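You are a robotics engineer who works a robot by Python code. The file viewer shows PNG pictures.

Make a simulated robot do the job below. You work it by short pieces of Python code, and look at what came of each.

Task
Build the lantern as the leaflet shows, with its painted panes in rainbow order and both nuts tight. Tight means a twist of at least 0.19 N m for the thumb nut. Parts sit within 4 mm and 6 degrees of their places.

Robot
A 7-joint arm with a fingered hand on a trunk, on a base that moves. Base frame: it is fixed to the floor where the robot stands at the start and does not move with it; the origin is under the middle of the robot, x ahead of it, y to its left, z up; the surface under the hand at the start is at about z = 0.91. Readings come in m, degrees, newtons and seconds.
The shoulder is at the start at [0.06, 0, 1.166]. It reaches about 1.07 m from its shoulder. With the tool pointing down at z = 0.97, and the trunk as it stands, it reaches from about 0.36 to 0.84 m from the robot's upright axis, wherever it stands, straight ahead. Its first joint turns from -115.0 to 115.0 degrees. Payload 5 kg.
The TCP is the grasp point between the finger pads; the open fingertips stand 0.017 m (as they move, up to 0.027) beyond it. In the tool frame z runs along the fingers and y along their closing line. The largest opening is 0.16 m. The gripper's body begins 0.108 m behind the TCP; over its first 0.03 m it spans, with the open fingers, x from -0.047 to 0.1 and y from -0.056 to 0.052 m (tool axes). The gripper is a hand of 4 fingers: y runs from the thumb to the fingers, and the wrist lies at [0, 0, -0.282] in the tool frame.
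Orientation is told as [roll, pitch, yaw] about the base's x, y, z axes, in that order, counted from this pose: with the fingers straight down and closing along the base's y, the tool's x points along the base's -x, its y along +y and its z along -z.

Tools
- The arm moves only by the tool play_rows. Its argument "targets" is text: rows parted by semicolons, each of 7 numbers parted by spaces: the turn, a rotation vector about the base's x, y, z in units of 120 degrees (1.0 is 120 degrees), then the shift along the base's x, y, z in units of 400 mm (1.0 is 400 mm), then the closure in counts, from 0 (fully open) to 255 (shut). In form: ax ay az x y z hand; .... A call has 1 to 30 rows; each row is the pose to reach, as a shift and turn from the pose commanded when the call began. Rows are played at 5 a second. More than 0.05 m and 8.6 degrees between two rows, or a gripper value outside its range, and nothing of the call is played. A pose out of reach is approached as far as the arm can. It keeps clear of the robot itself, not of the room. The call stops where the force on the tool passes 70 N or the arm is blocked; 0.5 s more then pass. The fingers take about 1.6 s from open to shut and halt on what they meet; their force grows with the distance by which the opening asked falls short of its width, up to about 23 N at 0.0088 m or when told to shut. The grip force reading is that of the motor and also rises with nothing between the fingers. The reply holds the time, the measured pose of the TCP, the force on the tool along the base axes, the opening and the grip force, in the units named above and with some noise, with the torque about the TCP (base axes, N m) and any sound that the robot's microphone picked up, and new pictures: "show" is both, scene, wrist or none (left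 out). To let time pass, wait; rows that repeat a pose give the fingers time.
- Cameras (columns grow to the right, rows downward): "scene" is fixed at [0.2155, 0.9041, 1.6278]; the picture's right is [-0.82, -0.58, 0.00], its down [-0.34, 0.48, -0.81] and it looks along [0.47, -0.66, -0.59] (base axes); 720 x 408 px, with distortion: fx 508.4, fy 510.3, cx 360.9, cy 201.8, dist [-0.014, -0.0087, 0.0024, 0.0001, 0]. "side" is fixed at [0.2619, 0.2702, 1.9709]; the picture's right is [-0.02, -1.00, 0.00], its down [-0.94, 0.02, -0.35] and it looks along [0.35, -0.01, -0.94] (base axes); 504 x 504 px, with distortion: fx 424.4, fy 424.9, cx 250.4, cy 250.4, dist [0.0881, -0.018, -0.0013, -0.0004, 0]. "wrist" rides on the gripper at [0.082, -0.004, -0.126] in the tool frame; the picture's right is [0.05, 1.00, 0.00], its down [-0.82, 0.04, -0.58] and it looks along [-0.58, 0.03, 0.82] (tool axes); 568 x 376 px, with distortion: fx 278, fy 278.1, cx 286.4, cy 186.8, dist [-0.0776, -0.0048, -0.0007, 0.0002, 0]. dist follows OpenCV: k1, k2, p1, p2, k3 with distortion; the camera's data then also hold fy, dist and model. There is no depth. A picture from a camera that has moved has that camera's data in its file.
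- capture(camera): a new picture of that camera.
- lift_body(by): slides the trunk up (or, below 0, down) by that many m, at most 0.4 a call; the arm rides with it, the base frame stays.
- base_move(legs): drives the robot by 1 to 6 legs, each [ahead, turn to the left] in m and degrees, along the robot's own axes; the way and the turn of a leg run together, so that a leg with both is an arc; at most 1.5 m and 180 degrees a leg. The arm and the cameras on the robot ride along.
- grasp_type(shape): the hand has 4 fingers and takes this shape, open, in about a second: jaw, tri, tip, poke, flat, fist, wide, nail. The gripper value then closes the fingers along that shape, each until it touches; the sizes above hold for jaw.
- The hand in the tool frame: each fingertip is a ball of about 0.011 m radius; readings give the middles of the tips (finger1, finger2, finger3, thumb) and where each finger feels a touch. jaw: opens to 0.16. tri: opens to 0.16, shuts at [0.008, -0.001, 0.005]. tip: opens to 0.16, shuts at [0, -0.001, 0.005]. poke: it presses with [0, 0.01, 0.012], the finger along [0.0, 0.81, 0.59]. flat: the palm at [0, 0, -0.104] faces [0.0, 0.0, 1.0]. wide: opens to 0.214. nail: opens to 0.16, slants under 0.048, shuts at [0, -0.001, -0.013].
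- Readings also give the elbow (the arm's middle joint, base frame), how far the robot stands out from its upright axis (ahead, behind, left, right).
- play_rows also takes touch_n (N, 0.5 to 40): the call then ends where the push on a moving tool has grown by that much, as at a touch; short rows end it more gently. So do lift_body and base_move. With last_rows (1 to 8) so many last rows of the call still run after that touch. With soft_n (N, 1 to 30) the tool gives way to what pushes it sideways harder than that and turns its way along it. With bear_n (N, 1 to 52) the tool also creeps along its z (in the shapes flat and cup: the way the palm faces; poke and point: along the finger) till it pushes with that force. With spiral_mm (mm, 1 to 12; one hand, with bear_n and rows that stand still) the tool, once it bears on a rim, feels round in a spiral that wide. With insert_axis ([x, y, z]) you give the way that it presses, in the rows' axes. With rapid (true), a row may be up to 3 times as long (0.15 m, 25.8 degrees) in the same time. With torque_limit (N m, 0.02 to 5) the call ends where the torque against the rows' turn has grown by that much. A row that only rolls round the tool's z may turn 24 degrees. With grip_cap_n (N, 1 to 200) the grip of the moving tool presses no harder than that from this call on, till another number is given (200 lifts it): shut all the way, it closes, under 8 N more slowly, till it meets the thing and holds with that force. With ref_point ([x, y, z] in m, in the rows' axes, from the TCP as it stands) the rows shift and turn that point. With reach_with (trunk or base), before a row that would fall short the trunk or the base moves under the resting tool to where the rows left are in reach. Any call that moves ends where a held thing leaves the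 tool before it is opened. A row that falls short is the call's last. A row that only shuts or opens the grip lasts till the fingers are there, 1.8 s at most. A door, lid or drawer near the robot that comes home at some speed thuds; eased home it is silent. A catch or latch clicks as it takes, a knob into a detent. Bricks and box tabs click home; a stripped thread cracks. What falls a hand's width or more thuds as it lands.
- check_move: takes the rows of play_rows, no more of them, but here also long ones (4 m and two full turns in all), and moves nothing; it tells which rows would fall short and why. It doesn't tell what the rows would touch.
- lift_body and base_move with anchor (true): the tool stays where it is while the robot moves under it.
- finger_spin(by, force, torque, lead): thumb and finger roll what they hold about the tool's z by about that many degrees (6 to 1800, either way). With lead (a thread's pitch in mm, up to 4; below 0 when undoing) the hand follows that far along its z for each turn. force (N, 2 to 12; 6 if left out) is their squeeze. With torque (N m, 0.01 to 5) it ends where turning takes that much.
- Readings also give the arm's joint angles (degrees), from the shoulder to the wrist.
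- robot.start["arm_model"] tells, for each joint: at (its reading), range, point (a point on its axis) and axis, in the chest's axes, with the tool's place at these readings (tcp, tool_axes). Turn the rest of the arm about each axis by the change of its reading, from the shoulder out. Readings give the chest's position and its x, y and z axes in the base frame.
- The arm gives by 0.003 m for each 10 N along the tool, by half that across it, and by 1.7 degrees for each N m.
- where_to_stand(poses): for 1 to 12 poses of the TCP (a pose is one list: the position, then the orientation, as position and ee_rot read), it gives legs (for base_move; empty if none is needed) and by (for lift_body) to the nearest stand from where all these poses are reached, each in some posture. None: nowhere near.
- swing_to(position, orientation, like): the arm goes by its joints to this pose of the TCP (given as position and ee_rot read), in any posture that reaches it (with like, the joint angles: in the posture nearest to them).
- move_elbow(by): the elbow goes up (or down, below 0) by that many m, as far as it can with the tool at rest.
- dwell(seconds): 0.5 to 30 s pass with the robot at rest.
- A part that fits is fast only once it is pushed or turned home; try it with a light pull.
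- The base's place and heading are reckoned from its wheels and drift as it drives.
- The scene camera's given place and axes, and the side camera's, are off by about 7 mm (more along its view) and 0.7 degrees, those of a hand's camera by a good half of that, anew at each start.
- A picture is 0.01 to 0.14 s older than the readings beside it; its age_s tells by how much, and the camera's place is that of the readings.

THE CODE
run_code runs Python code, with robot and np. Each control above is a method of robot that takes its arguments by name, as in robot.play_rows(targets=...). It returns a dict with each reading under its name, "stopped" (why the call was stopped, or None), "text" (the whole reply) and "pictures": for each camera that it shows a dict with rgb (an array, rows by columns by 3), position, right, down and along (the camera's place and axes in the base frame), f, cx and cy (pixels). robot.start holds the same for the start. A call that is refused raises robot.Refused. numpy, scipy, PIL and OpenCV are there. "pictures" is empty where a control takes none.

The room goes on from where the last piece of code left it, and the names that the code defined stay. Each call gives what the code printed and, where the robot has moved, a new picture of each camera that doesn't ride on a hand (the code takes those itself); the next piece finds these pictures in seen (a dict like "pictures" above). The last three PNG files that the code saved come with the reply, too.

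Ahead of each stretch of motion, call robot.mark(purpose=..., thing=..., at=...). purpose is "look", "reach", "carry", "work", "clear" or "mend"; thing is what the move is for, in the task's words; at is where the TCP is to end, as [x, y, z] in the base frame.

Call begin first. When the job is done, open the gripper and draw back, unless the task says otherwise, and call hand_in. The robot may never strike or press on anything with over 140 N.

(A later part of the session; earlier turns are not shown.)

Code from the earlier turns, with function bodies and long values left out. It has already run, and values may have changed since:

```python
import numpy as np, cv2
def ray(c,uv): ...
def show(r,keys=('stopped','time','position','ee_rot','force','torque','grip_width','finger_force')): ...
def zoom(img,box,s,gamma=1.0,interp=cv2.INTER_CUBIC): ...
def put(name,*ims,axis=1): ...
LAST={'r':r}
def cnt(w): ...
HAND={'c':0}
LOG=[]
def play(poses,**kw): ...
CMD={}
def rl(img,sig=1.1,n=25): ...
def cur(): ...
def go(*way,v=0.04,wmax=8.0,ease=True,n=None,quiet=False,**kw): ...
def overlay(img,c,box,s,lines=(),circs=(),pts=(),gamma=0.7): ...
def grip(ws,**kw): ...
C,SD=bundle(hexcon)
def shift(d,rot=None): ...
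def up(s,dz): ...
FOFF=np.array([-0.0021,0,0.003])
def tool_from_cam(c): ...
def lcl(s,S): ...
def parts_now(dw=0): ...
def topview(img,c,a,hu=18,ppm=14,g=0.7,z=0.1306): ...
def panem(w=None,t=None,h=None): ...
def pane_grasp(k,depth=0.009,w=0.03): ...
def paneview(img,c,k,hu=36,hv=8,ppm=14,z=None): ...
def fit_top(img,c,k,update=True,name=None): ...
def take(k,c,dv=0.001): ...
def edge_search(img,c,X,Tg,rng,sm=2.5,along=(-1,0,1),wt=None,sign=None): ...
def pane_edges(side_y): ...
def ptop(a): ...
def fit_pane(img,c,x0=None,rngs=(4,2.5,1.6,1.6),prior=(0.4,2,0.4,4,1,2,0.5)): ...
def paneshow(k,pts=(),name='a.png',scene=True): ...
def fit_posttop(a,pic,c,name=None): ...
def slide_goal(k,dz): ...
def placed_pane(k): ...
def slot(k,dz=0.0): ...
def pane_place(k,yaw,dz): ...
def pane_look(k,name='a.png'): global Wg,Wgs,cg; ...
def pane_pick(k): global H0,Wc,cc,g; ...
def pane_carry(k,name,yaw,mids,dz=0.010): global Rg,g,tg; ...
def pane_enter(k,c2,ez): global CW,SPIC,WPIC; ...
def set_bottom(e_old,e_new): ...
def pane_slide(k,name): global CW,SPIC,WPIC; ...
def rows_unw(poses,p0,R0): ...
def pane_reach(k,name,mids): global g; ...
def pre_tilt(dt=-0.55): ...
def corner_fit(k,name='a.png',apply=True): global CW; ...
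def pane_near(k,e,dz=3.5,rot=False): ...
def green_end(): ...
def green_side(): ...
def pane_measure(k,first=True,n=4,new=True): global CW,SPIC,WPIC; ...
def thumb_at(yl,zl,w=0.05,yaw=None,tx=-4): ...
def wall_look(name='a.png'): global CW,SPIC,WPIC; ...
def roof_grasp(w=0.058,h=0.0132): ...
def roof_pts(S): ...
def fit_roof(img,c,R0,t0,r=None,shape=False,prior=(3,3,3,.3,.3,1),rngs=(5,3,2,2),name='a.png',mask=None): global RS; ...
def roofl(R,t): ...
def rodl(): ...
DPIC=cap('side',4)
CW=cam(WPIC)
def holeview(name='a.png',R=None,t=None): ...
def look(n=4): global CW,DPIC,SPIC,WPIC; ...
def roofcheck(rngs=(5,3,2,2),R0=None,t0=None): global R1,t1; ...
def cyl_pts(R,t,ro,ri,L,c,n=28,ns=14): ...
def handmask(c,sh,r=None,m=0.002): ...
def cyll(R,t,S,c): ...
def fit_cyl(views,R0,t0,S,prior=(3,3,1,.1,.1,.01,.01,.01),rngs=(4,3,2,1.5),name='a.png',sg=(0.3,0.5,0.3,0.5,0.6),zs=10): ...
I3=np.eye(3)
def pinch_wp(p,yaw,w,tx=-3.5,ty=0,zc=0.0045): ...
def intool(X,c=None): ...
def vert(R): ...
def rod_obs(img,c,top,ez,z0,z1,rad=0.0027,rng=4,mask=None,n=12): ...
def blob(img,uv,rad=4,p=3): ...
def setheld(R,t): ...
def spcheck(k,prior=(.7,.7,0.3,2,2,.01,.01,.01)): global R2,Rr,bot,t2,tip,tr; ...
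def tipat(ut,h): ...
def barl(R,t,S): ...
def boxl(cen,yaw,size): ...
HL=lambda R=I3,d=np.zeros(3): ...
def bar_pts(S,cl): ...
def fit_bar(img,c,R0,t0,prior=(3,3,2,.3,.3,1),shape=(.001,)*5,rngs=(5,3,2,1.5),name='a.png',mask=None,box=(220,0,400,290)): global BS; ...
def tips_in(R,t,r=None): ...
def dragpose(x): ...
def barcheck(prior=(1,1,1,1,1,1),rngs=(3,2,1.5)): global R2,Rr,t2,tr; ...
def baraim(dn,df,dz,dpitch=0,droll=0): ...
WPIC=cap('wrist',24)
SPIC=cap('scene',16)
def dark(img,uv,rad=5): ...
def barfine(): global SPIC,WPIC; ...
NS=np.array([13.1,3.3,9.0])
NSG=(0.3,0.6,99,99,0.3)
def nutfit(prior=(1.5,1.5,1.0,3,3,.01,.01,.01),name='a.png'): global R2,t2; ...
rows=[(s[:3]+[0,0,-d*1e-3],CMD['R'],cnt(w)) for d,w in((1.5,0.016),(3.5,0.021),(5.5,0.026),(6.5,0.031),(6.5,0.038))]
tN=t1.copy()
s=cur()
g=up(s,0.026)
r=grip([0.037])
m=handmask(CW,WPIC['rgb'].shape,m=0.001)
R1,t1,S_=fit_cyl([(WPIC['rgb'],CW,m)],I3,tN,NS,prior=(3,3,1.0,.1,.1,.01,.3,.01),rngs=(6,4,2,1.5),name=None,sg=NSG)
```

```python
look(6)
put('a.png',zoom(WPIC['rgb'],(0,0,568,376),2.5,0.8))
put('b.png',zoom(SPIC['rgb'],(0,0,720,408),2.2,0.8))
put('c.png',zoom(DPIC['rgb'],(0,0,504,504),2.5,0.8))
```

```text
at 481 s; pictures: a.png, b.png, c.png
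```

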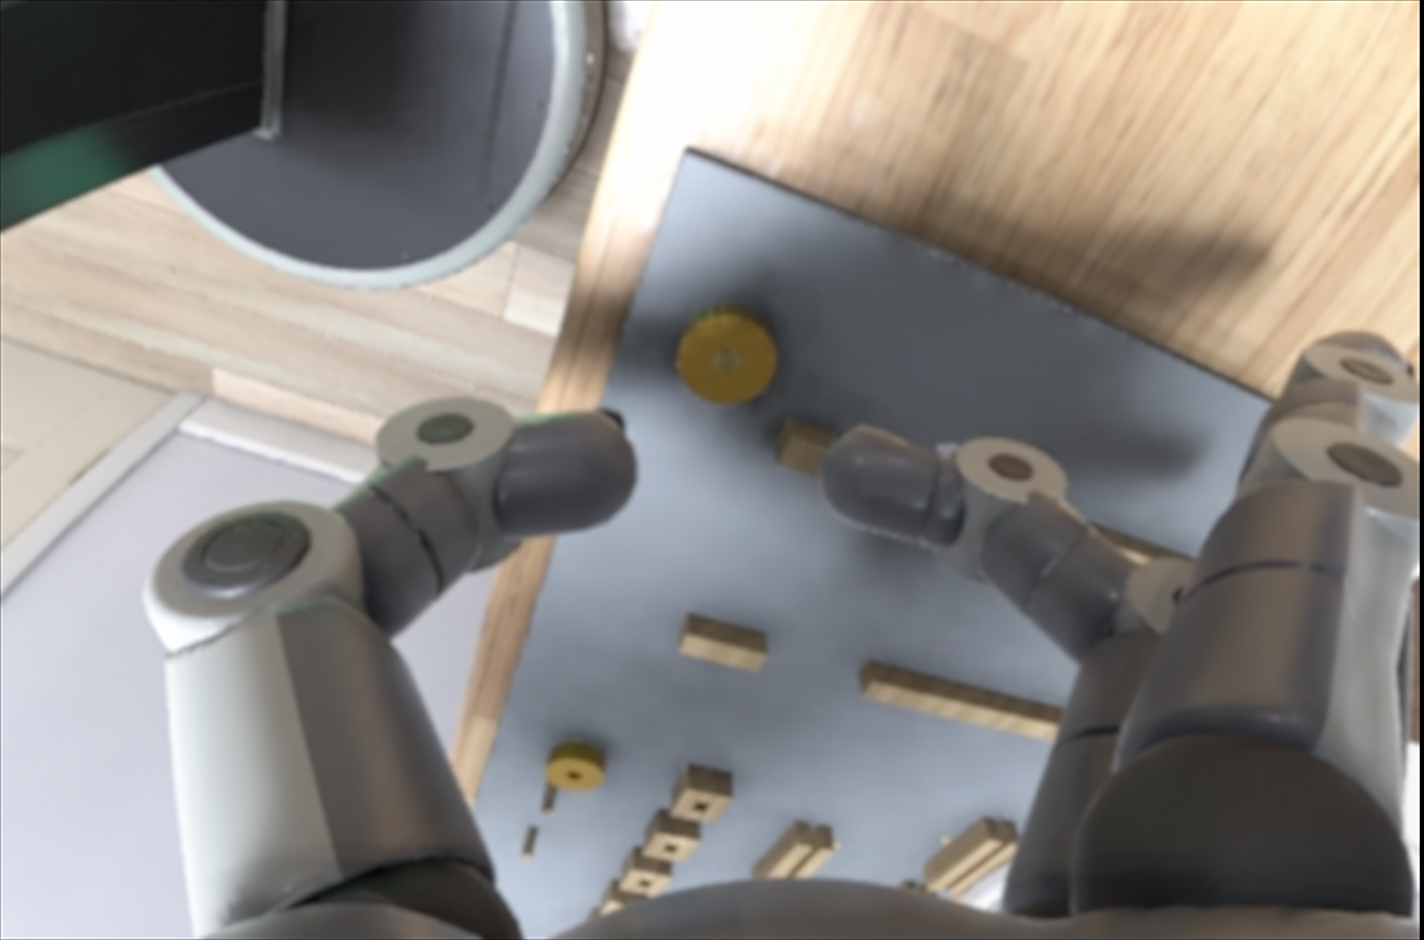

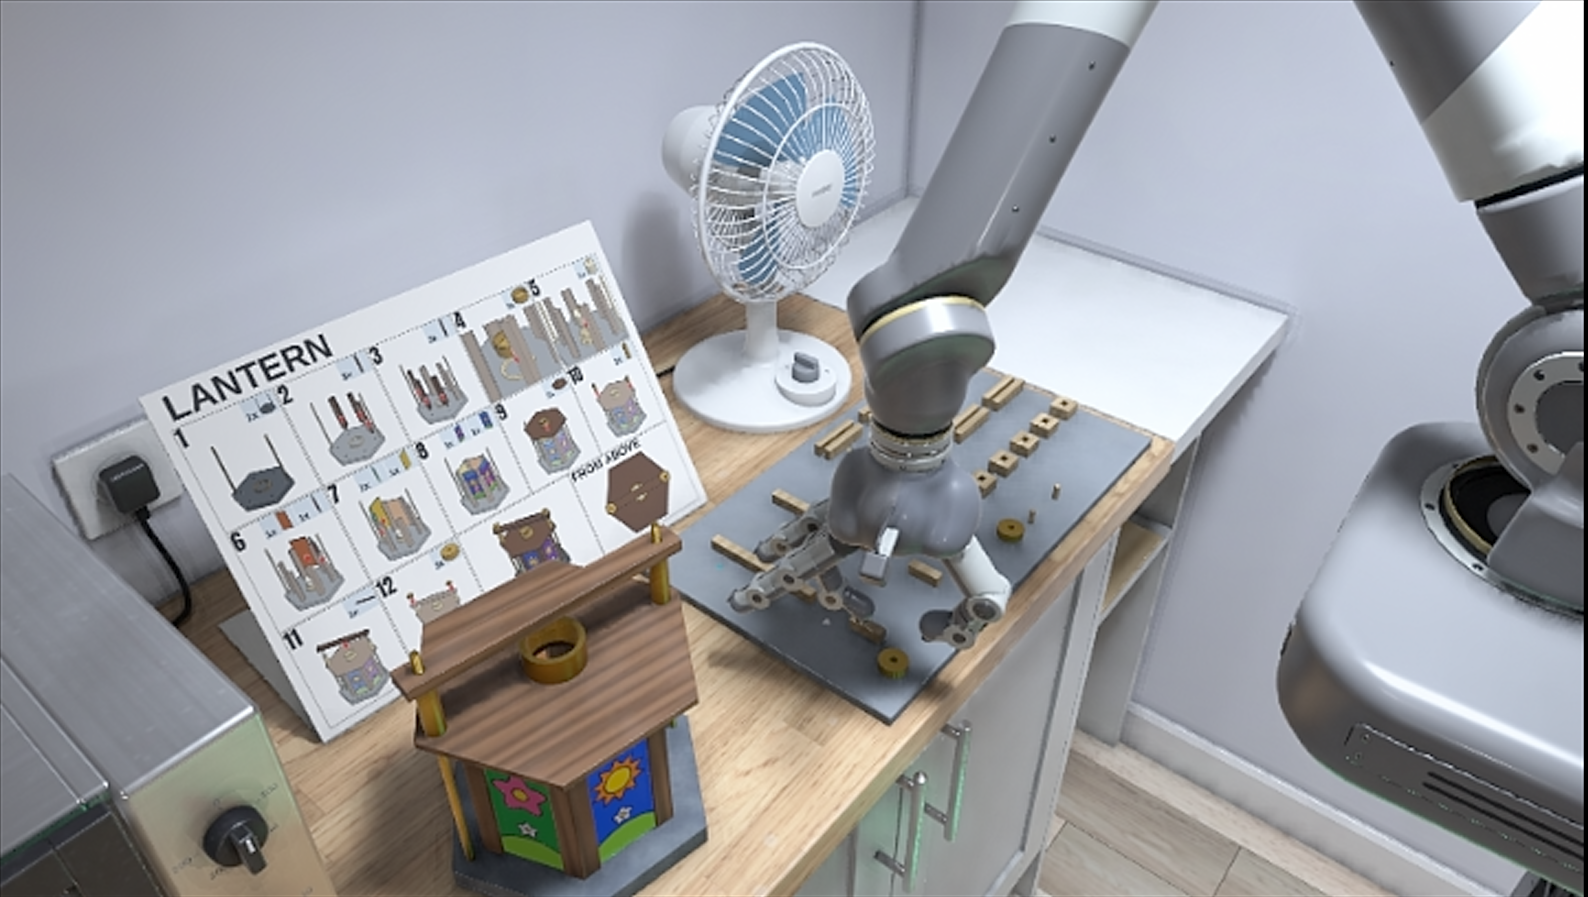

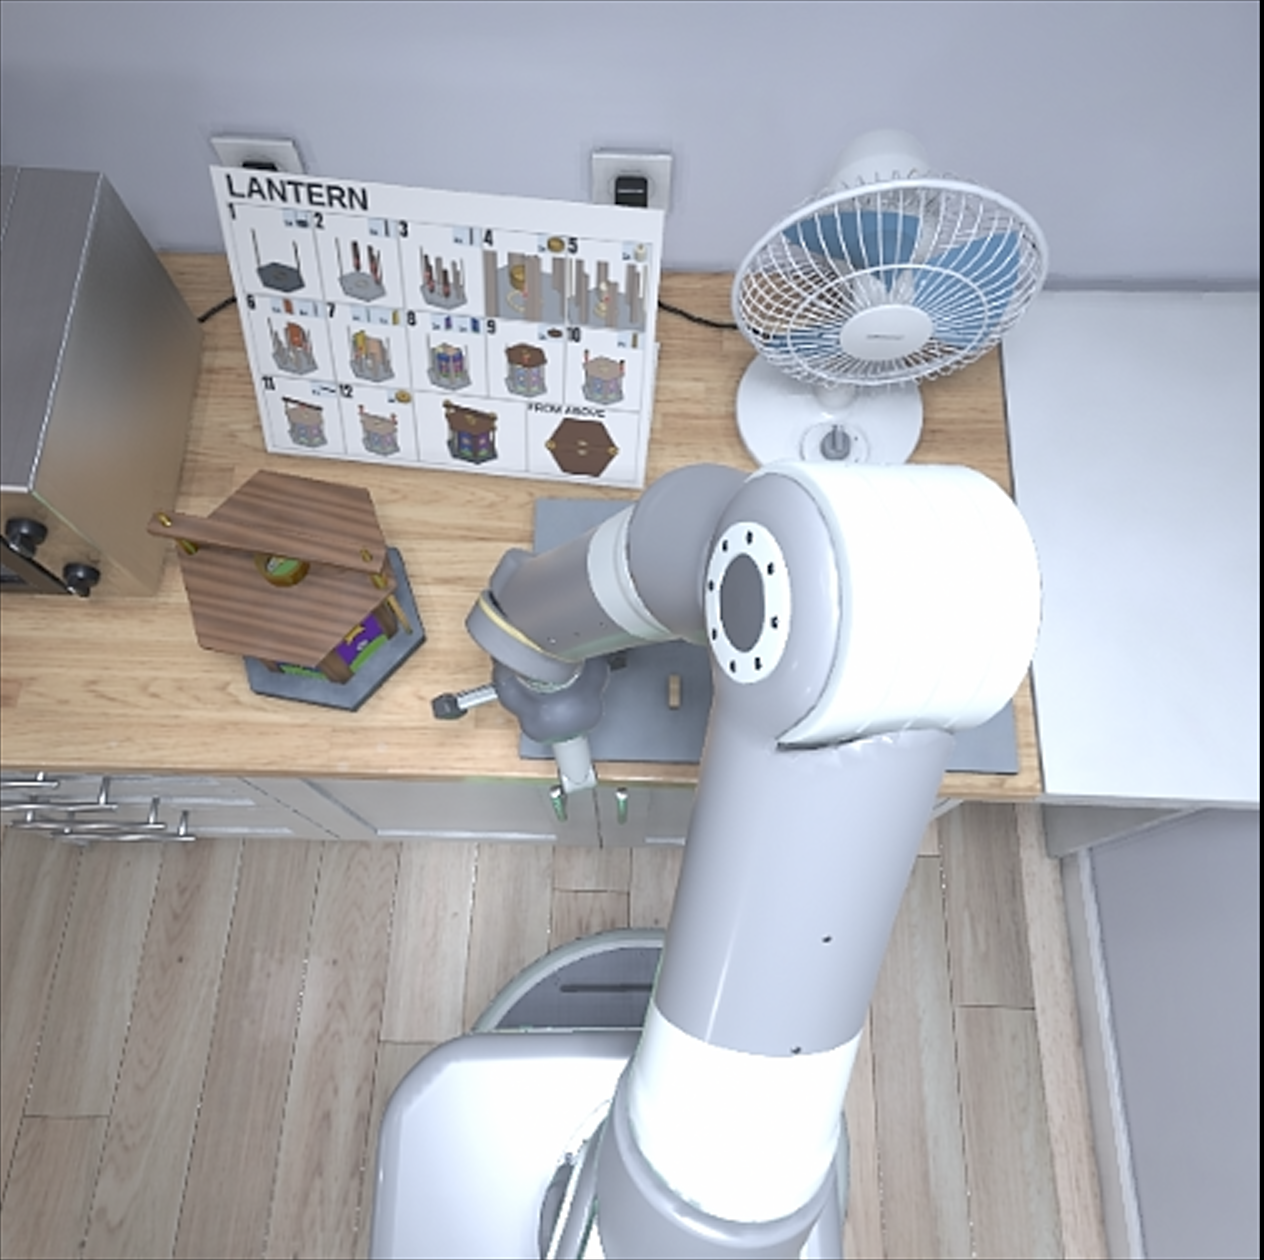

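```python
for r in LOG[-14:]:
    print(r['time'],r['position'],r['ee_rot'],r.get('shape'),r['grip_width'],r['finger_force'],(np.array(r['fingertips'])*1e3).round(1).tolist(),r.get('touch'))
p,Rt=tool_from_cam(CW)
def px_tool(u,x):
    d=Rt.T@ray(CW,np.array(u)); o=Rt.T@(CW['t']-p)-FOFF; return (o+d*((x-o[0])/d[0]))*1e3
for nm,u in(('fj',(1011/2.5,466/2.5)),('tj',(445/2.5,429/2.5)),('tj2',(245/2.5,555/2.5)),('tnail',(614/2.5,412/2.5)),('fnail',(858/2.5,427/2.5))):
    print(nm,[px_tool(u,x).round(1) for x in(0,0.006,0.012,0.014)])
T=np.array(LAST['r']['fingertips'])
put('a.png',overlay(rl(WPIC['rgb']),CW,(140,110,440,240),6,circs=[(p+Rt@(t+FOFF),0.011) for t in T]))
put('b.png',overlay(rl(SPIC['rgb']),C['S'],(325,220,470,325),12,circs=[(p+Rt@(t+FOFF),0.011) for t in T]))
```

```text
451.1 [0.6839, -0.1841, 0.9319] [2.4, 2.4, -92.7] jaw 0.0244 16.0 [[29.8, 21.4, 5.2], [0.3, 20.9, 5.3], [-30.4, 19.5, 5.8], [0.1, -19.4, 2.0]] [[0.0306, 0.0125, 0.0048], [0.0003, 0.0121, 0.0057], [-0.0303, 0.0118, 0.0052], [0.0, -0.0103, 0.003]]
457.0 [0.6597, 0.584, 1.1582] [3.7, -2.0, -100.9] jaw 0.0229 16.3 [[30.0, 21.0, 6.8], [0.4, 19.9, 4.8], [-30.4, 19.5, 5.8], [0.1, -19.4, 2.0]] [[0.0299, 0.011, 0.0043], [-0.0006, 0.0111, 0.0053], [-0.0302, 0.0115, 0.0052], [-0.0001, -0.0105, 0.0022]]
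458.1 [0.6606, 0.5825, 1.1517] [3.2, -2.7, -102.0] jaw 0.0229 15.7 [[30.0, 21.0, 6.8], [0.4, 19.9, 4.8], [-30.4, 19.5, 5.8], [0.1, -19.4, 2.0]] [[0.0299, 0.012, 0.0055], [0.0, 0.0118, 0.005], [-0.0304, 0.0108, 0.0052], [-0.0003, -0.0098, 0.0027]]
458.8 [0.6608, 0.5816, 1.1505] [3.2, -2.7, -101.4] jaw 0.0229 15.9 [[30.0, 21.0, 6.8], [0.4, 19.9, 4.8], [-30.4, 19.5, 5.8], [0.1, -19.4, 2.0]] [[0.0304, 0.0124, 0.0049], [-0.0002, 0.0126, 0.0055], [-0.0295, 0.0113, 0.005], [-0.0002, -0.0097, 0.0028]]
462.1 [0.6604, 0.5828, 1.1258] [3.2, -2.6, -101.6] jaw 0.0202 15.8 [[30.6, 19.6, 6.1], [0.4, 19.9, 4.8], [-30.1, 20.0, 7.0], [-0.2, -20.0, 2.5]] [[0.03, 0.0114, 0.0047], [-0.0002, 0.0119, 0.0048], [-0.0293, 0.0108, 0.0057], [0.0, -0.0103, 0.0043]]
463.2 [0.6602, 0.5829, 1.1254] [3.2, -2.7, -101.4] jaw 0.0368 0.0 [[29.8, 28.2, 5.8], [-0.1, 28.3, 5.6], [-30.3, 28.4, 7.0], [0.0, -30.2, 3.4]] None
465.2 [0.639, 0.55, 1.1851] [3.1, -2.6, -97.7] jaw 0.0369 0.0 [[29.8, 28.2, 5.8], [-0.1, 28.3, 5.6], [-30.3, 28.4, 7.0], [0.0, -30.2, 3.4]] None
469.6 [0.5312, 0.3281, 0.9731] [3.1, 0.0, -75.6] tip 0.0383 0.0 [[30.1, 124.3, -15.5], [0.3, 29.0, 5.6], [-30.3, 123.2, -14.0], [-0.7, -32.9, 4.1]] None
471.9 [0.5328, 0.3278, 0.9435] [3.1, 0.0, -75.7] tip 0.0336 0.1 [[29.7, 121.9, -12.9], [0.0, 25.9, 6.1], [-29.8, 124.1, -14.8], [-0.1, -28.4, 4.3]] [None, None, None, [-0.0059, -0.0328, 0.018]]
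473.2 [0.5323, 0.3279, 0.9424] [3.1, 0.0, -75.5] tip 0.0241 9.9 [[30.6, 105.0, 0.1], [-0.6, 18.3, 4.7], [-30.3, 102.3, 1.2], [-0.4, -23.4, 2.8]] [None, [-0.0009, 0.0103, 0.0083], None, [0.0016, -0.013, 0.006]]
474.5 [0.5324, 0.327, 0.9519] [3.1, 0.0, -75.7] tip 0.0179 7.9 [[29.7, 99.6, 2.4], [0.0, 15.3, 4.7], [-29.9, 96.0, 4.1], [0.1, -19.7, 1.8]] [None, [-0.0026, 0.0134, 0.0161], None, [0.0006, -0.0096, 0.008]]
476.3 [0.5331, 0.3265, 0.946] [3.1, -0.1, -75.6] tip 0.0378 0.0 [[29.7, 122.9, -14.0], [-0.1, 30.2, 5.9], [-30.2, 123.0, -14.2], [-0.4, -30.5, 4.7]] None
477.4 [0.5332, 0.3246, 0.9722] [0.0, -0.1, -75.6] tip 0.0384 0.1 [[30.0, 123.9, -14.7], [-0.1, 30.2, 5.9], [-30.3, 124.6, -15.4], [0.1, -32.1, 4.0]] None
481.3 [0.5325, 0.3262, 0.9719] [0.0, 0.0, -75.6] nail 0.0373 0.1 [[30.5, 123.4, -12.6], [-0.1, 28.4, -12.2], [-30.3, 124.6, -15.4], [-0.1, -31.3, -13.6]] None
fj [array([ 0. , 62.5, -6.5]), array([  6. ,  57.6, -15.4]), array([ 12. ,  52.7, -24.2]), array([ 14. ,  51. , -27.2])]
tj [array([  0. , -63.6,  -2. ]), array([  6. , -59.6, -11.2]), array([ 12. , -55.6, -20.4]), array([ 14. , -54.2, -23.4])]
tj2 [array([  0. , -85.9, -45.2]), array([  6. , -80.3, -51.3]), array([ 12. , -74.7, -57.4]), array([ 14. , -72.8, -59.4])]
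tnail [array([  0. , -27.1,   8.4]), array([  6. , -25.7,  -1.5]), array([ 12. , -24.3, -11.4]), array([ 14. , -23.8, -14.7])]
fnail [array([ 0. , 30.1,  6.8]), array([ 6. , 27.5, -3. ]), array([ 12. ,  24.9, -12.8]), array([ 14. ,  24. , -16.1])]
at 481 s; pictures: a.png, b.png
```

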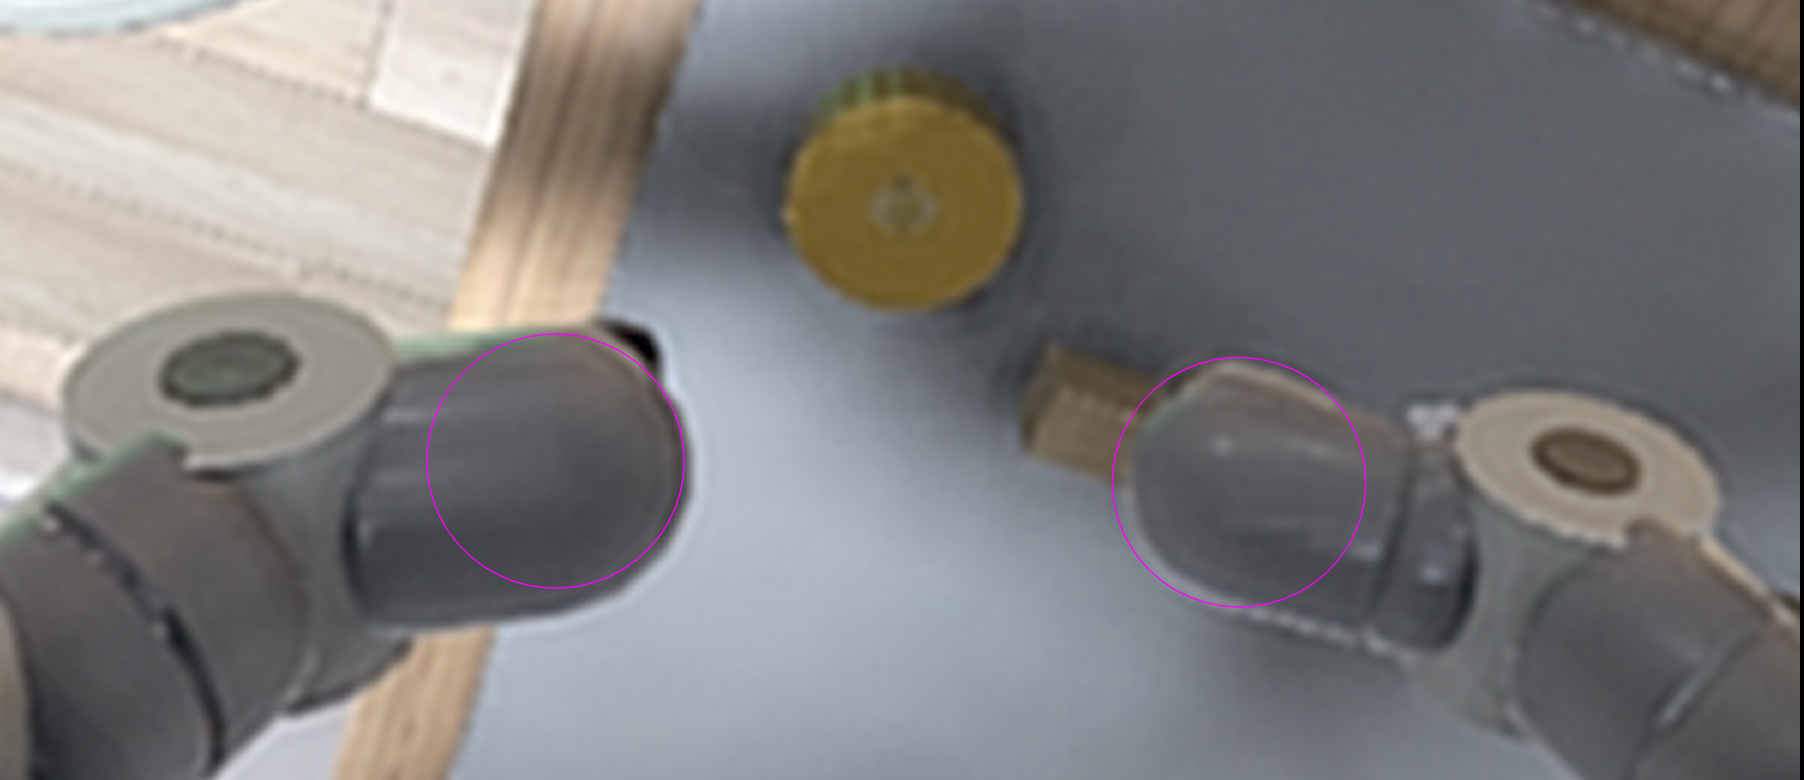

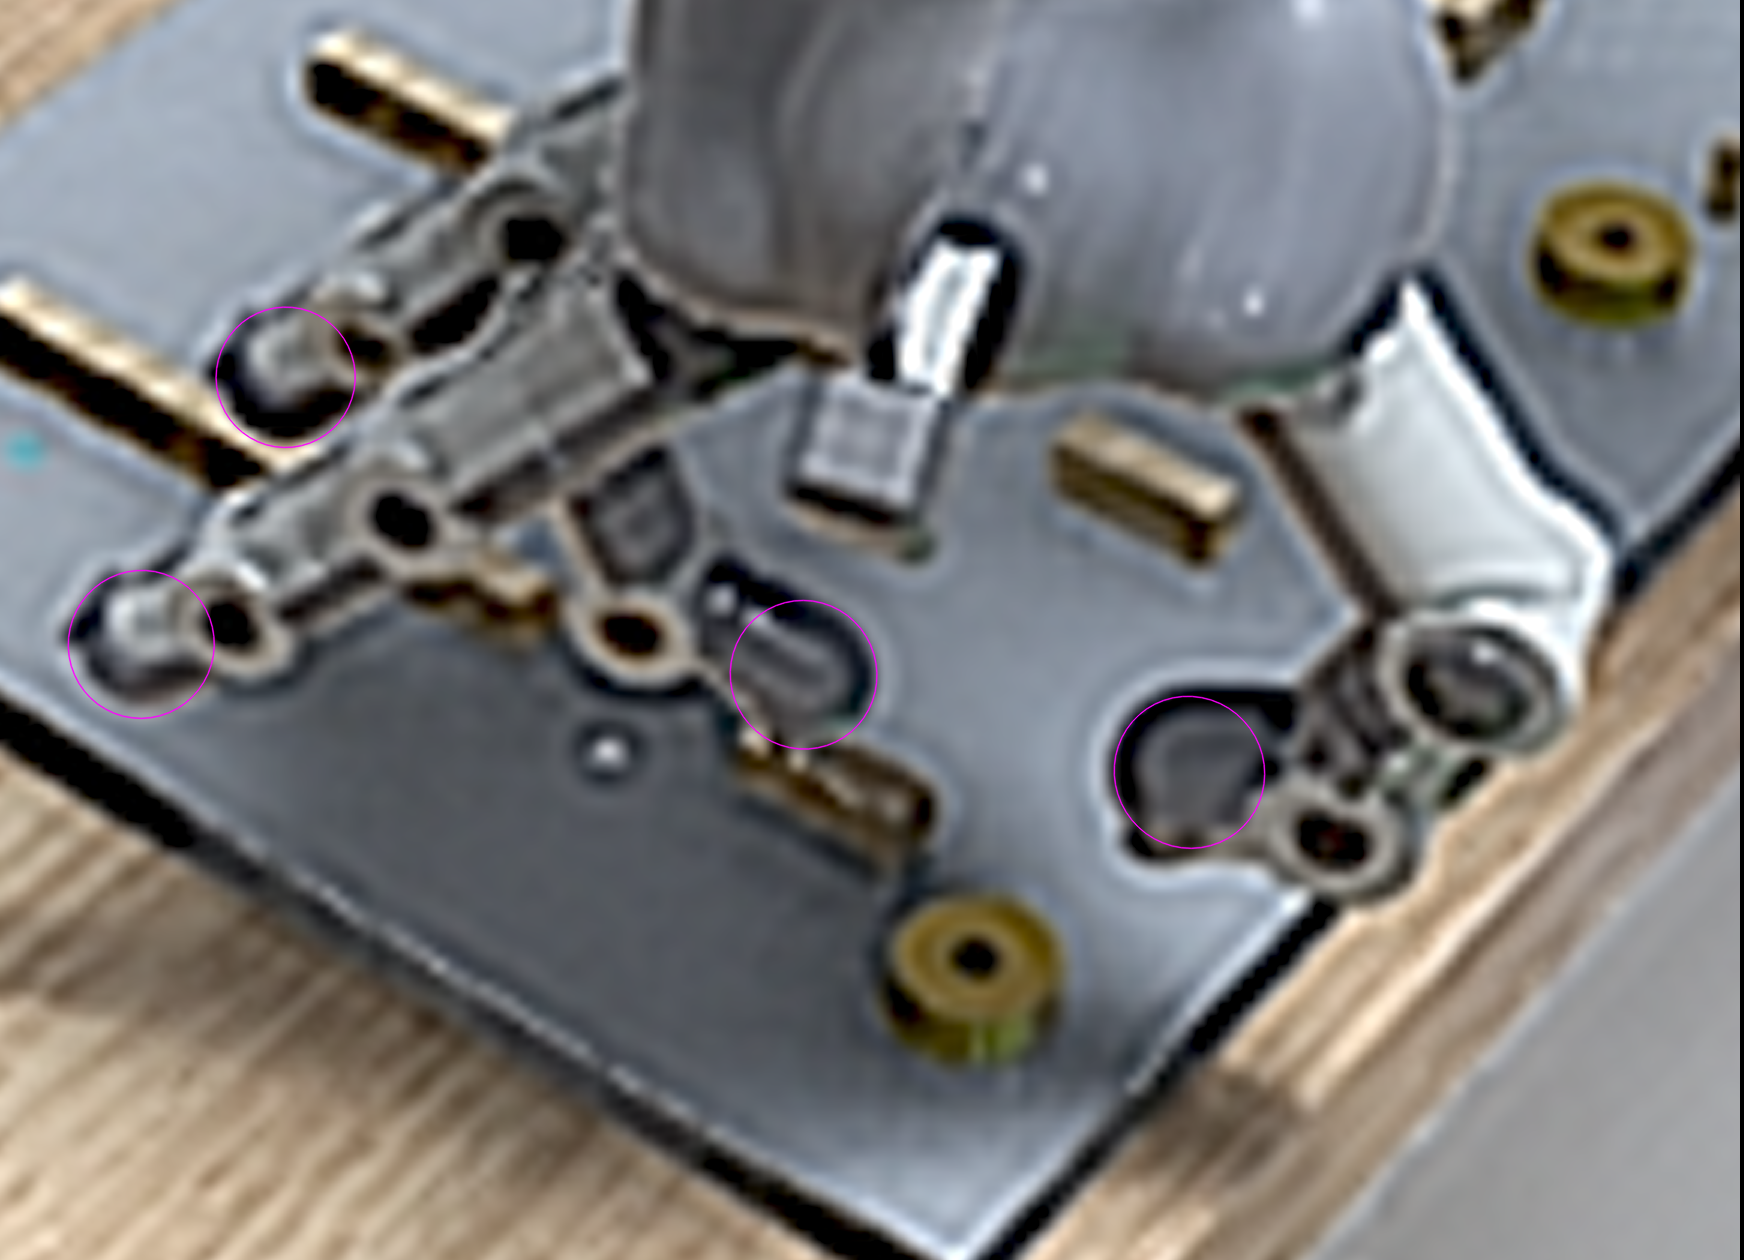

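```python
prev=None
for r in LOG:
    if r.get('shape') in('tip','nail') or (r.get('shape') is None):
        T=(np.array(r['fingertips'])*1e3).round(0)
        k=(tuple(T[0]),tuple(T[1]))
        if k!=prev: print(r['time'],r.get('shape'),r['grip_width'],r['finger_force'],T[0,1:],T[2,1:],T[1,1:],T[3,1:])
        prev=k
print(robot.start.keys())
```

```text
14.6 tip 0.0446 0.1 [124. -14.] [124. -14.] [30.  6.] [-34.   3.]
16.1 tip 0.0327 0.1 [122. -14.] [123. -13.] [27.  6.] [-28.   4.]
18.2 tip 0.016 15.9 [102.   1.] [105.   0.] [13.  4.] [-17.   3.]
19.2 tip 0.016 16.1 [100.   4.] [101.   1.] [13.  4.] [-17.   3.]
30.1 tip 0.0341 0.0 [121. -13.] [123. -14.] [27.  6.] [-29.   4.]
34.4 tip 0.0347 0.1 [125. -15.] [124. -14.] [27.  6.] [-29.   4.]
38.3 tip 0.0153 16.1 [95.  5.] [97.  5.] [13.  4.] [-18.   3.]
43.2 tip 0.0132 16.2 [95.  4.] [94.  4.] [11.  4.] [-17.   2.]
50.4 tip 0.0328 0.1 [119. -11.] [122. -12.] [27.  6.] [-30.   4.]
54.8 tip 0.0342 0.1 [125. -16.] [124. -15.] [28.  6.] [-30.   4.]
57.9 tip 0.0097 16.0 [101.   2.] [101.   2.] [11.  5.] [-16.   3.]
62.9 tip 0.0096 16.1 [99.  4.] [94.  4.] [11.  5.] [-16.   3.]
67.9 tip 0.0274 0.1 [123. -13.] [121. -11.] [24.  6.] [-26.   4.]
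73.6 tip 0.035 0.1 [123. -13.] [126. -15.] [28.  6.] [-31.   4.]
76.9 tip 0.0107 16.1 [103.   0.] [105.   0.] [11.  5.] [-17.   4.]
82.9 tip 0.0104 15.8 [103.   2.] [95.  4.] [11.  5.] [-17.   2.]
89.6 tip 0.0288 0.0 [122. -14.] [124. -14.] [23.  6.] [-27.   3.]
95.5 tip 0.0358 0.0 [124. -15.] [124. -12.] [28.  6.] [-31.   4.]
98.6 tip 0.0094 15.6 [108.  -2.] [109.  -2.] [11.  4.] [-16.   3.]
104.6 tip 0.0094 16.3 [99.  3.] [96.  6.] [11.  4.] [-16.   3.]
109.8 tip 0.031 0.0 [124. -16.] [119. -10.] [25.  6.] [-28.   4.]
114.5 tip 0.0339 0.0 [125. -14.] [125. -15.] [28.  7.] [-30.   3.]
117.4 tip 0.0097 15.9 [102.   1.] [102.   2.] [10.  5.] [-17.   3.]
123.4 tip 0.0096 16.5 [97.  4.] [97.  4.] [10.  5.] [-17.   3.]
127.7 tip 0.0092 16.1 [94.  4.] [95.  5.] [11.  4.] [-17.   3.]
129.1 tip 0.0319 0.1 [123. -14.] [122. -12.] [27.  7.] [-30.   4.]
132.8 tip 0.0316 0.1 [124. -15.] [125. -15.] [27.  7.] [-30.   4.]
354.6 tip 0.0649 2.9 [123. -12.] [122. -12.] [39.  6.] [-48.   4.]
356.7 tip 0.0396 23.1 [106.   1.] [96.  4.] [27.  4.] [-32.   4.]
358.6 tip 0.0396 23.3 [102.   1.] [95.  3.] [27.  4.] [-32.   4.]
378.1 tip 0.059 0.0 [124. -14.] [124. -15.] [40.  7.] [-42.   4.]
382.7 tip 0.031 0.0 [125. -15.] [125. -15.] [26.  5.] [-29.   4.]
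385.8 tip 0.0163 23.2 [103.   0.] [106.  -1.] [13.  4.] [-17.   2.]
390.7 tip 0.0162 22.8 [94.  4.] [95.  4.] [13.  4.] [-17.   2.]
399.9 tip 0.0296 0.0 [123. -14.] [124. -14.] [25.  6.] [-27.   4.]
405.1 tip 0.0299 0.0 [125. -15.] [125. -15.] [25.  6.] [-27.   4.]
408.1 tip 0.0147 15.6 [109.  -2.] [107.  -1.] [14.  4.] [-18.   3.]
412.5 tip 0.0129 23.5 [107.  -1.] [105.   1.] [14.  5.] [-18.   3.]
418.3 tip 0.0133 22.8 [107.  -1.] [105.   1.] [13.  4.] [-16.   3.]
419.8 tip 0.0313 0.2 [124. -14.] [122. -11.] [25.  6.] [-27.   4.]
421.4 tip 0.0314 0.0 [125. -15.] [125. -15.] [25.  6.] [-27.   4.]
469.6 tip 0.0383 0.0 [124. -16.] [123. -14.] [29.  6.] [-33.   4.]
471.9 tip 0.0336 0.1 [122. -13.] [124. -15.] [26.  6.] [-28.   4.]
473.2 tip 0.0241 9.9 [105.   0.] [102.   1.] [18.  5.] [-23.   3.]
474.5 tip 0.0179 7.9 [100.   2.] [96.  4.] [15.  5.] [-20.   2.]
476.3 tip 0.0378 0.0 [123. -14.] [123. -14.] [30.  6.] [-30.   5.]
477.4 tip 0.0384 0.1 [124. -15.] [125. -15.] [30.  6.] [-32.   4.]
481.3 nail 0.0373 0.1 [123. -13.] [125. -15.] [ 28. -12.] [-31. -14.]
dict_keys(['stopped', 'text', 'time', 'position', 'ee_rot', 'force', 'torque', 'grip_width', 'finger_force', 'shape', 'fingertips', 'joint angles', 'elbow', 'trunk travel left (down, up)', 'robot x, y, heading', 'stands out', 'chest position', 'chest axes', 'pictures', 'arm_model'])
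at 481 s; pictures: none, as the robot has not moved
```

```python
R1,t1,_=fit_cyl([(WPIC['rgb'],CW,None)],I3,np.array([0.5327,0.3252,0.9345]),NS,prior=(3,3,.7,.1,.1,.01,.01,.01),name=None,sg=NSG)
e=intool(t1); print(e.round(1))
p,Rt=tool_from_cam(CW)
g=shift(Rt@np.array([e[0],e[1]+1.4,0])*1e-3); g[2]-=0.042
robot.mark(purpose='reach',thing='thumb nut',at=[float(g[0]),float(g[1]),0.923])
r=go(g,v=0.016,touch_n=4)
look(6)
m=handmask(CW,WPIC['rgb'].shape,m=-0.001)
R1,t1,_=fit_cyl([(WPIC['rgb'],CW,m)],I3,t1,NS,prior=(3,3,1,.1,.1,.01,.01,.01),name='b.png',sg=NSG)
print(intool(t1).round(1),r['fingertips'],r.get('touch'))
put('a.png',zoom(rl(WPIC['rgb']),(140,90,440,260),6,0.7))
put('c.png',zoom(rl(SPIC['rgb']),(325,235,470,330),10,0.7))
```

```text
cyl fit [ 0.03  0.01  0.02  0.01 -0.01 -0.    0.    0.  ] sd [0.09 0.21 0.45 0.1  0.1  0.01 0.01 0.01] n [42] med [0.2] t [0.5327 0.3252 0.9345]
[ 1.1 -0.9 35.7]
{'stopped': None, 'time': 483.4, 'position': [0.5328, 0.3271, 0.9299], 'ee_rot': [0.0, 0.0, -75.6], 'force': [0.5, -0.7, 0.5], 'torque': [0.0, -0.02, -0.01], 'grip_width': 0.0373, 'finger_force': 0.0}
cyl fit [-1.73  0.16  0.1   0.01 -0.01  0.   -0.    0.  ] sd [0.09 0.23 0.36 0.1  0.1  0.01 0.01 0.01] n [40] med [0.2] t [0.531  0.3254 0.9346]
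[-1.  -2.9 -7.1] [[0.0305, 0.1234, -0.0126], [-0.0001, 0.0284, -0.0122], [-0.0303, 0.1246, -0.0154], [-0.0001, -0.0313, -0.0136]] None
at 483 s; pictures: scene, side, b.png, a.png, c.png
```

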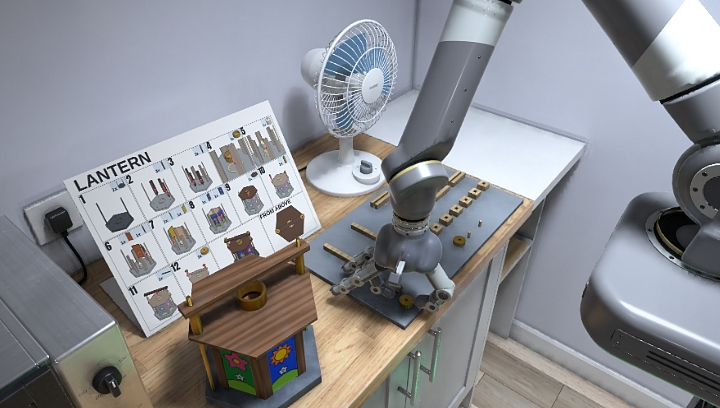

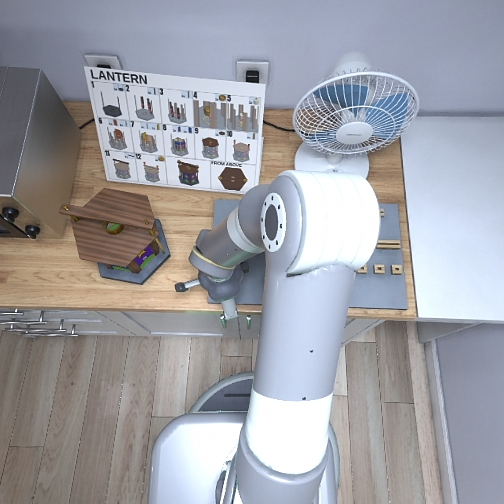

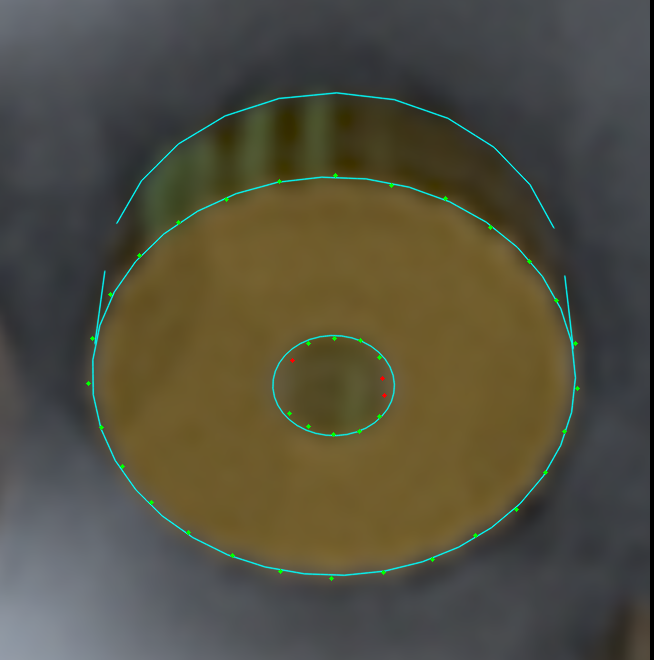

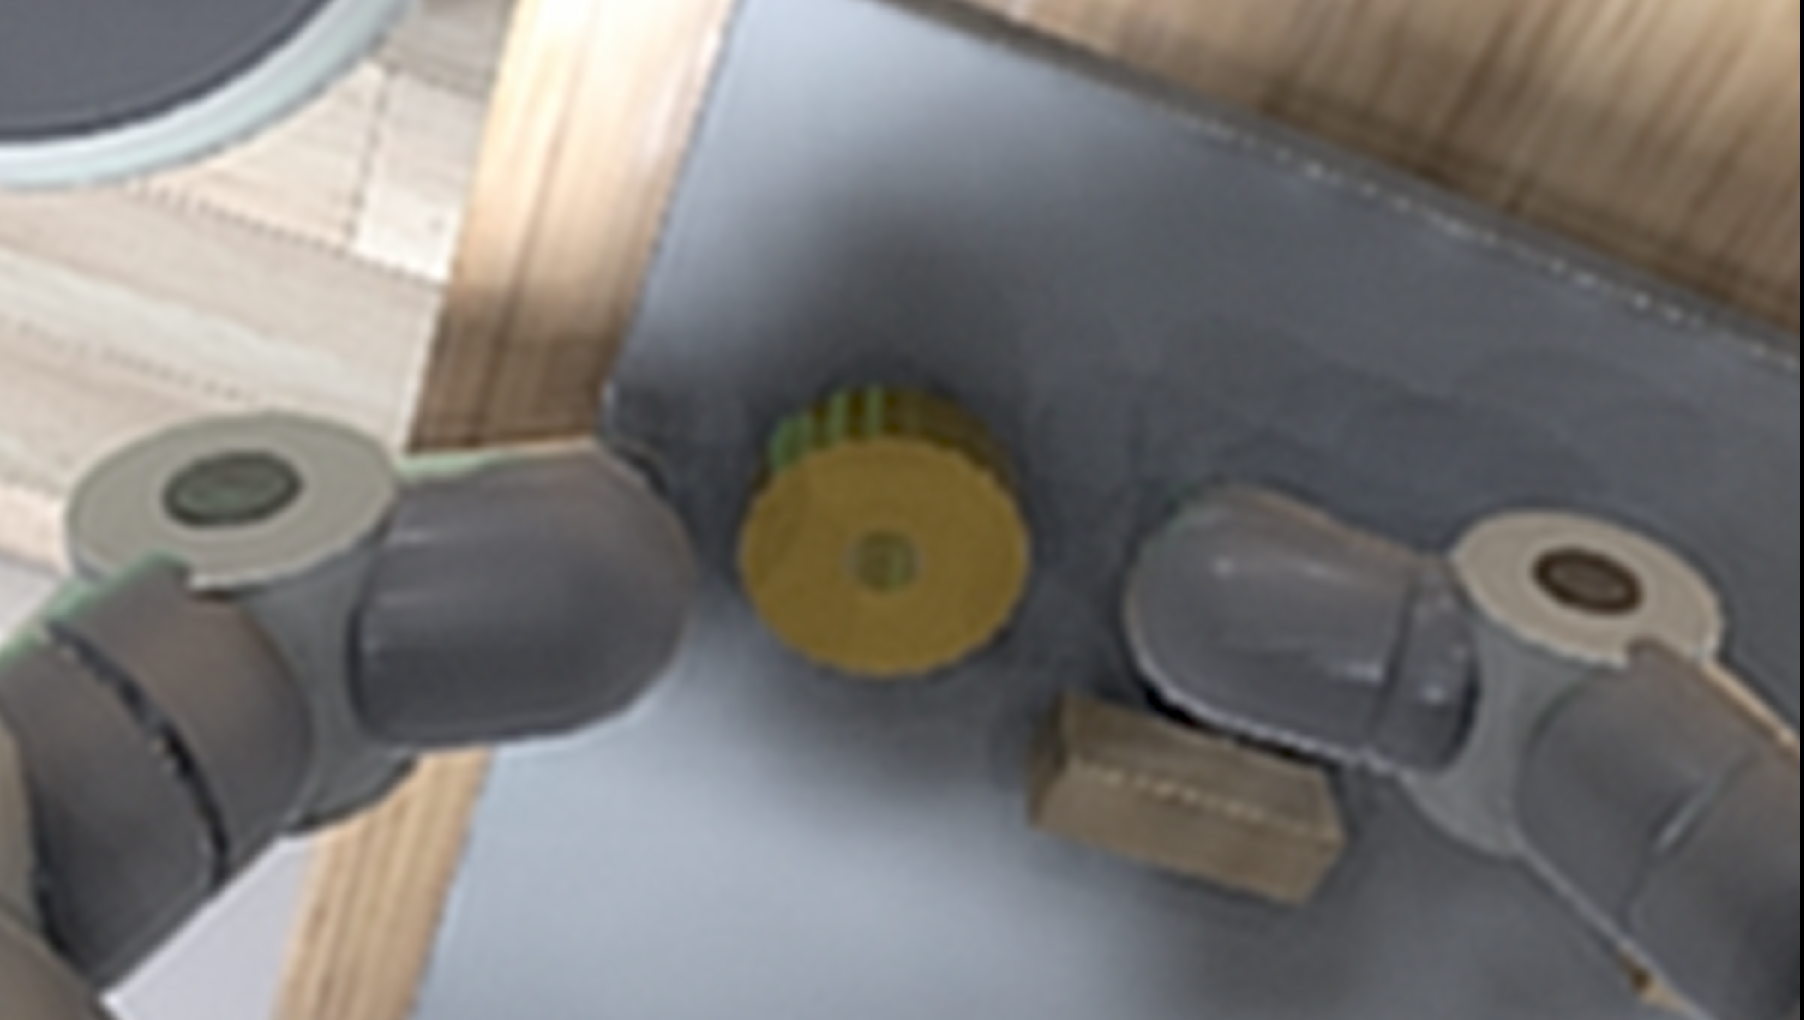

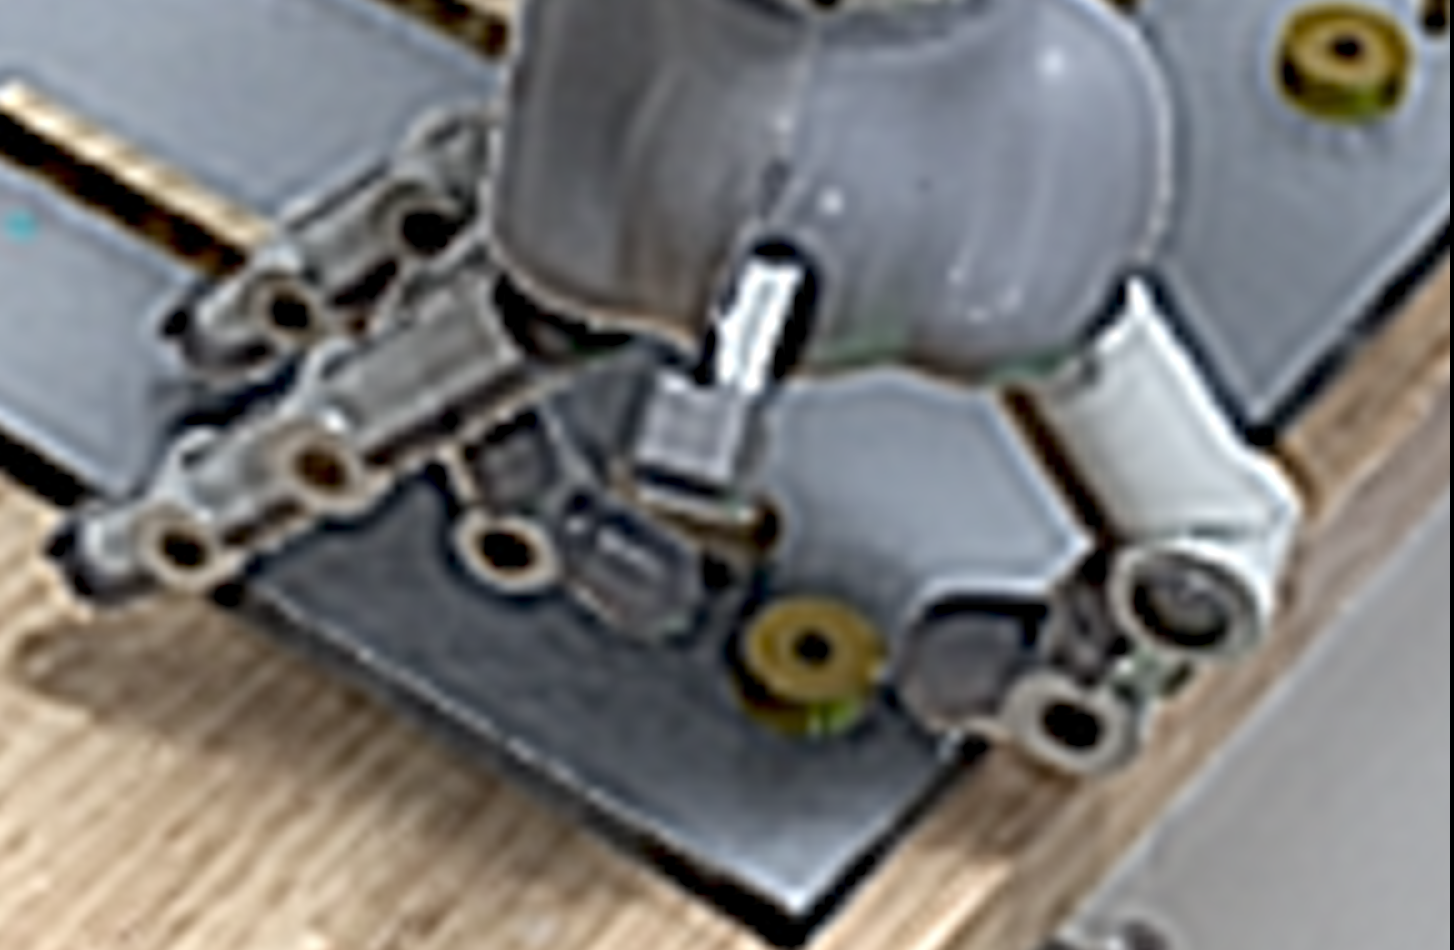

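```python
p,Rt=tool_from_cam(CW)
g1=shift(Rt@np.array([-0.7,-0.9,0])*1e-3); g1[2]-=0.003
g2=up(g1,-0.010)
r=go(g1,g2,n=8,touch_n=3)
print(r['text'])
look(6)
m=handmask(CW,WPIC['rgb'].shape,m=-0.001)
R1,t1,_=fit_cyl([(WPIC['rgb'],CW,m)],I3,t1,NS,prior=(3,3,1,.1,.1,.01,.01,.01),name=None,sg=NSG)
print(intool(t1).round(1))
put('a.png',zoom(rl(WPIC['rgb']),(140,90,440,260),6,0.7))
put('c.png',zoom(rl(SPIC['rgb']),(325,235,470,330),10,0.7))
```

```text
{'stopped': "stopped in row 8: the force on the tool changed by as much as was asked; the commanded pose now lies on the row's line, as far along as the tool got", 'time': 485.5, 'position': [0.5327, 0.3276, 0.9214], 'ee_rot': [0.0, 0.0, -75.6], 'force': [-0.6, -0.7, 1.7], 'torque': [-0.03, -0.02, -0.01], 'grip_width': 0.0376, 'finger_force': 0.1}
time: 485.5
position: [0.5327, 0.3276, 0.9214]
ee_rot: [0.0, 0.0, -75.6]
force: [-0.6, -0.7, 1.7]
torque: [-0.03, -0.02, -0.01]
grip_width: 0.0376
finger_force: 0.1
shape: nail
fingertips: [[0.0305, 0.1234, -0.0126], [-0.0001, 0.0284, -0.0122], [-0.0303, 0.1246, -0.0154], [-0.0001, -0.0313, -0.0136]]
touch: [-, [0.001, 0.0222, -0.0013], -, [-0.0014, -0.0299, -0.001]]
joint angles: [10.8, 45.0, 25.1, 128.5, -68.5, 22.8, 47.5]
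elbow: [0.4434, 0.2028, 1.5644]
joints allow a turn about the tool's z of: [250.0, -220.0]
trunk travel left (down, up): [-0.927, 0.063]
robot x, y, heading: [0.0871, 0.25, -1.3]
stands out: [0.59, 0.302, 0.345, 0.345]
chest position: [0.0864, 0.2493, 1.3179]
chest axes: [[0.9998, -0.0186, 0.0], [0.0186, 0.9998, 0.0], [0.0, 0.0, 1.0]]
stopped in row 8: the force on the tool changed by as much as was asked; the commanded pose now lies on the row's line, as far along as the tool got
cyl fit [ 0.96 -0.09  0.06  0.01 -0.01  0.   -0.    0.  ] sd [0.09 0.22 0.31 0.1  0.1  0.01 0.01 0.01] n [42] med [0.15] t [0.532  0.3253 0.9347]
[ -0.9  -0.9 -16.8]
at 486 s; pictures: scene, side, a.png, c.png
```

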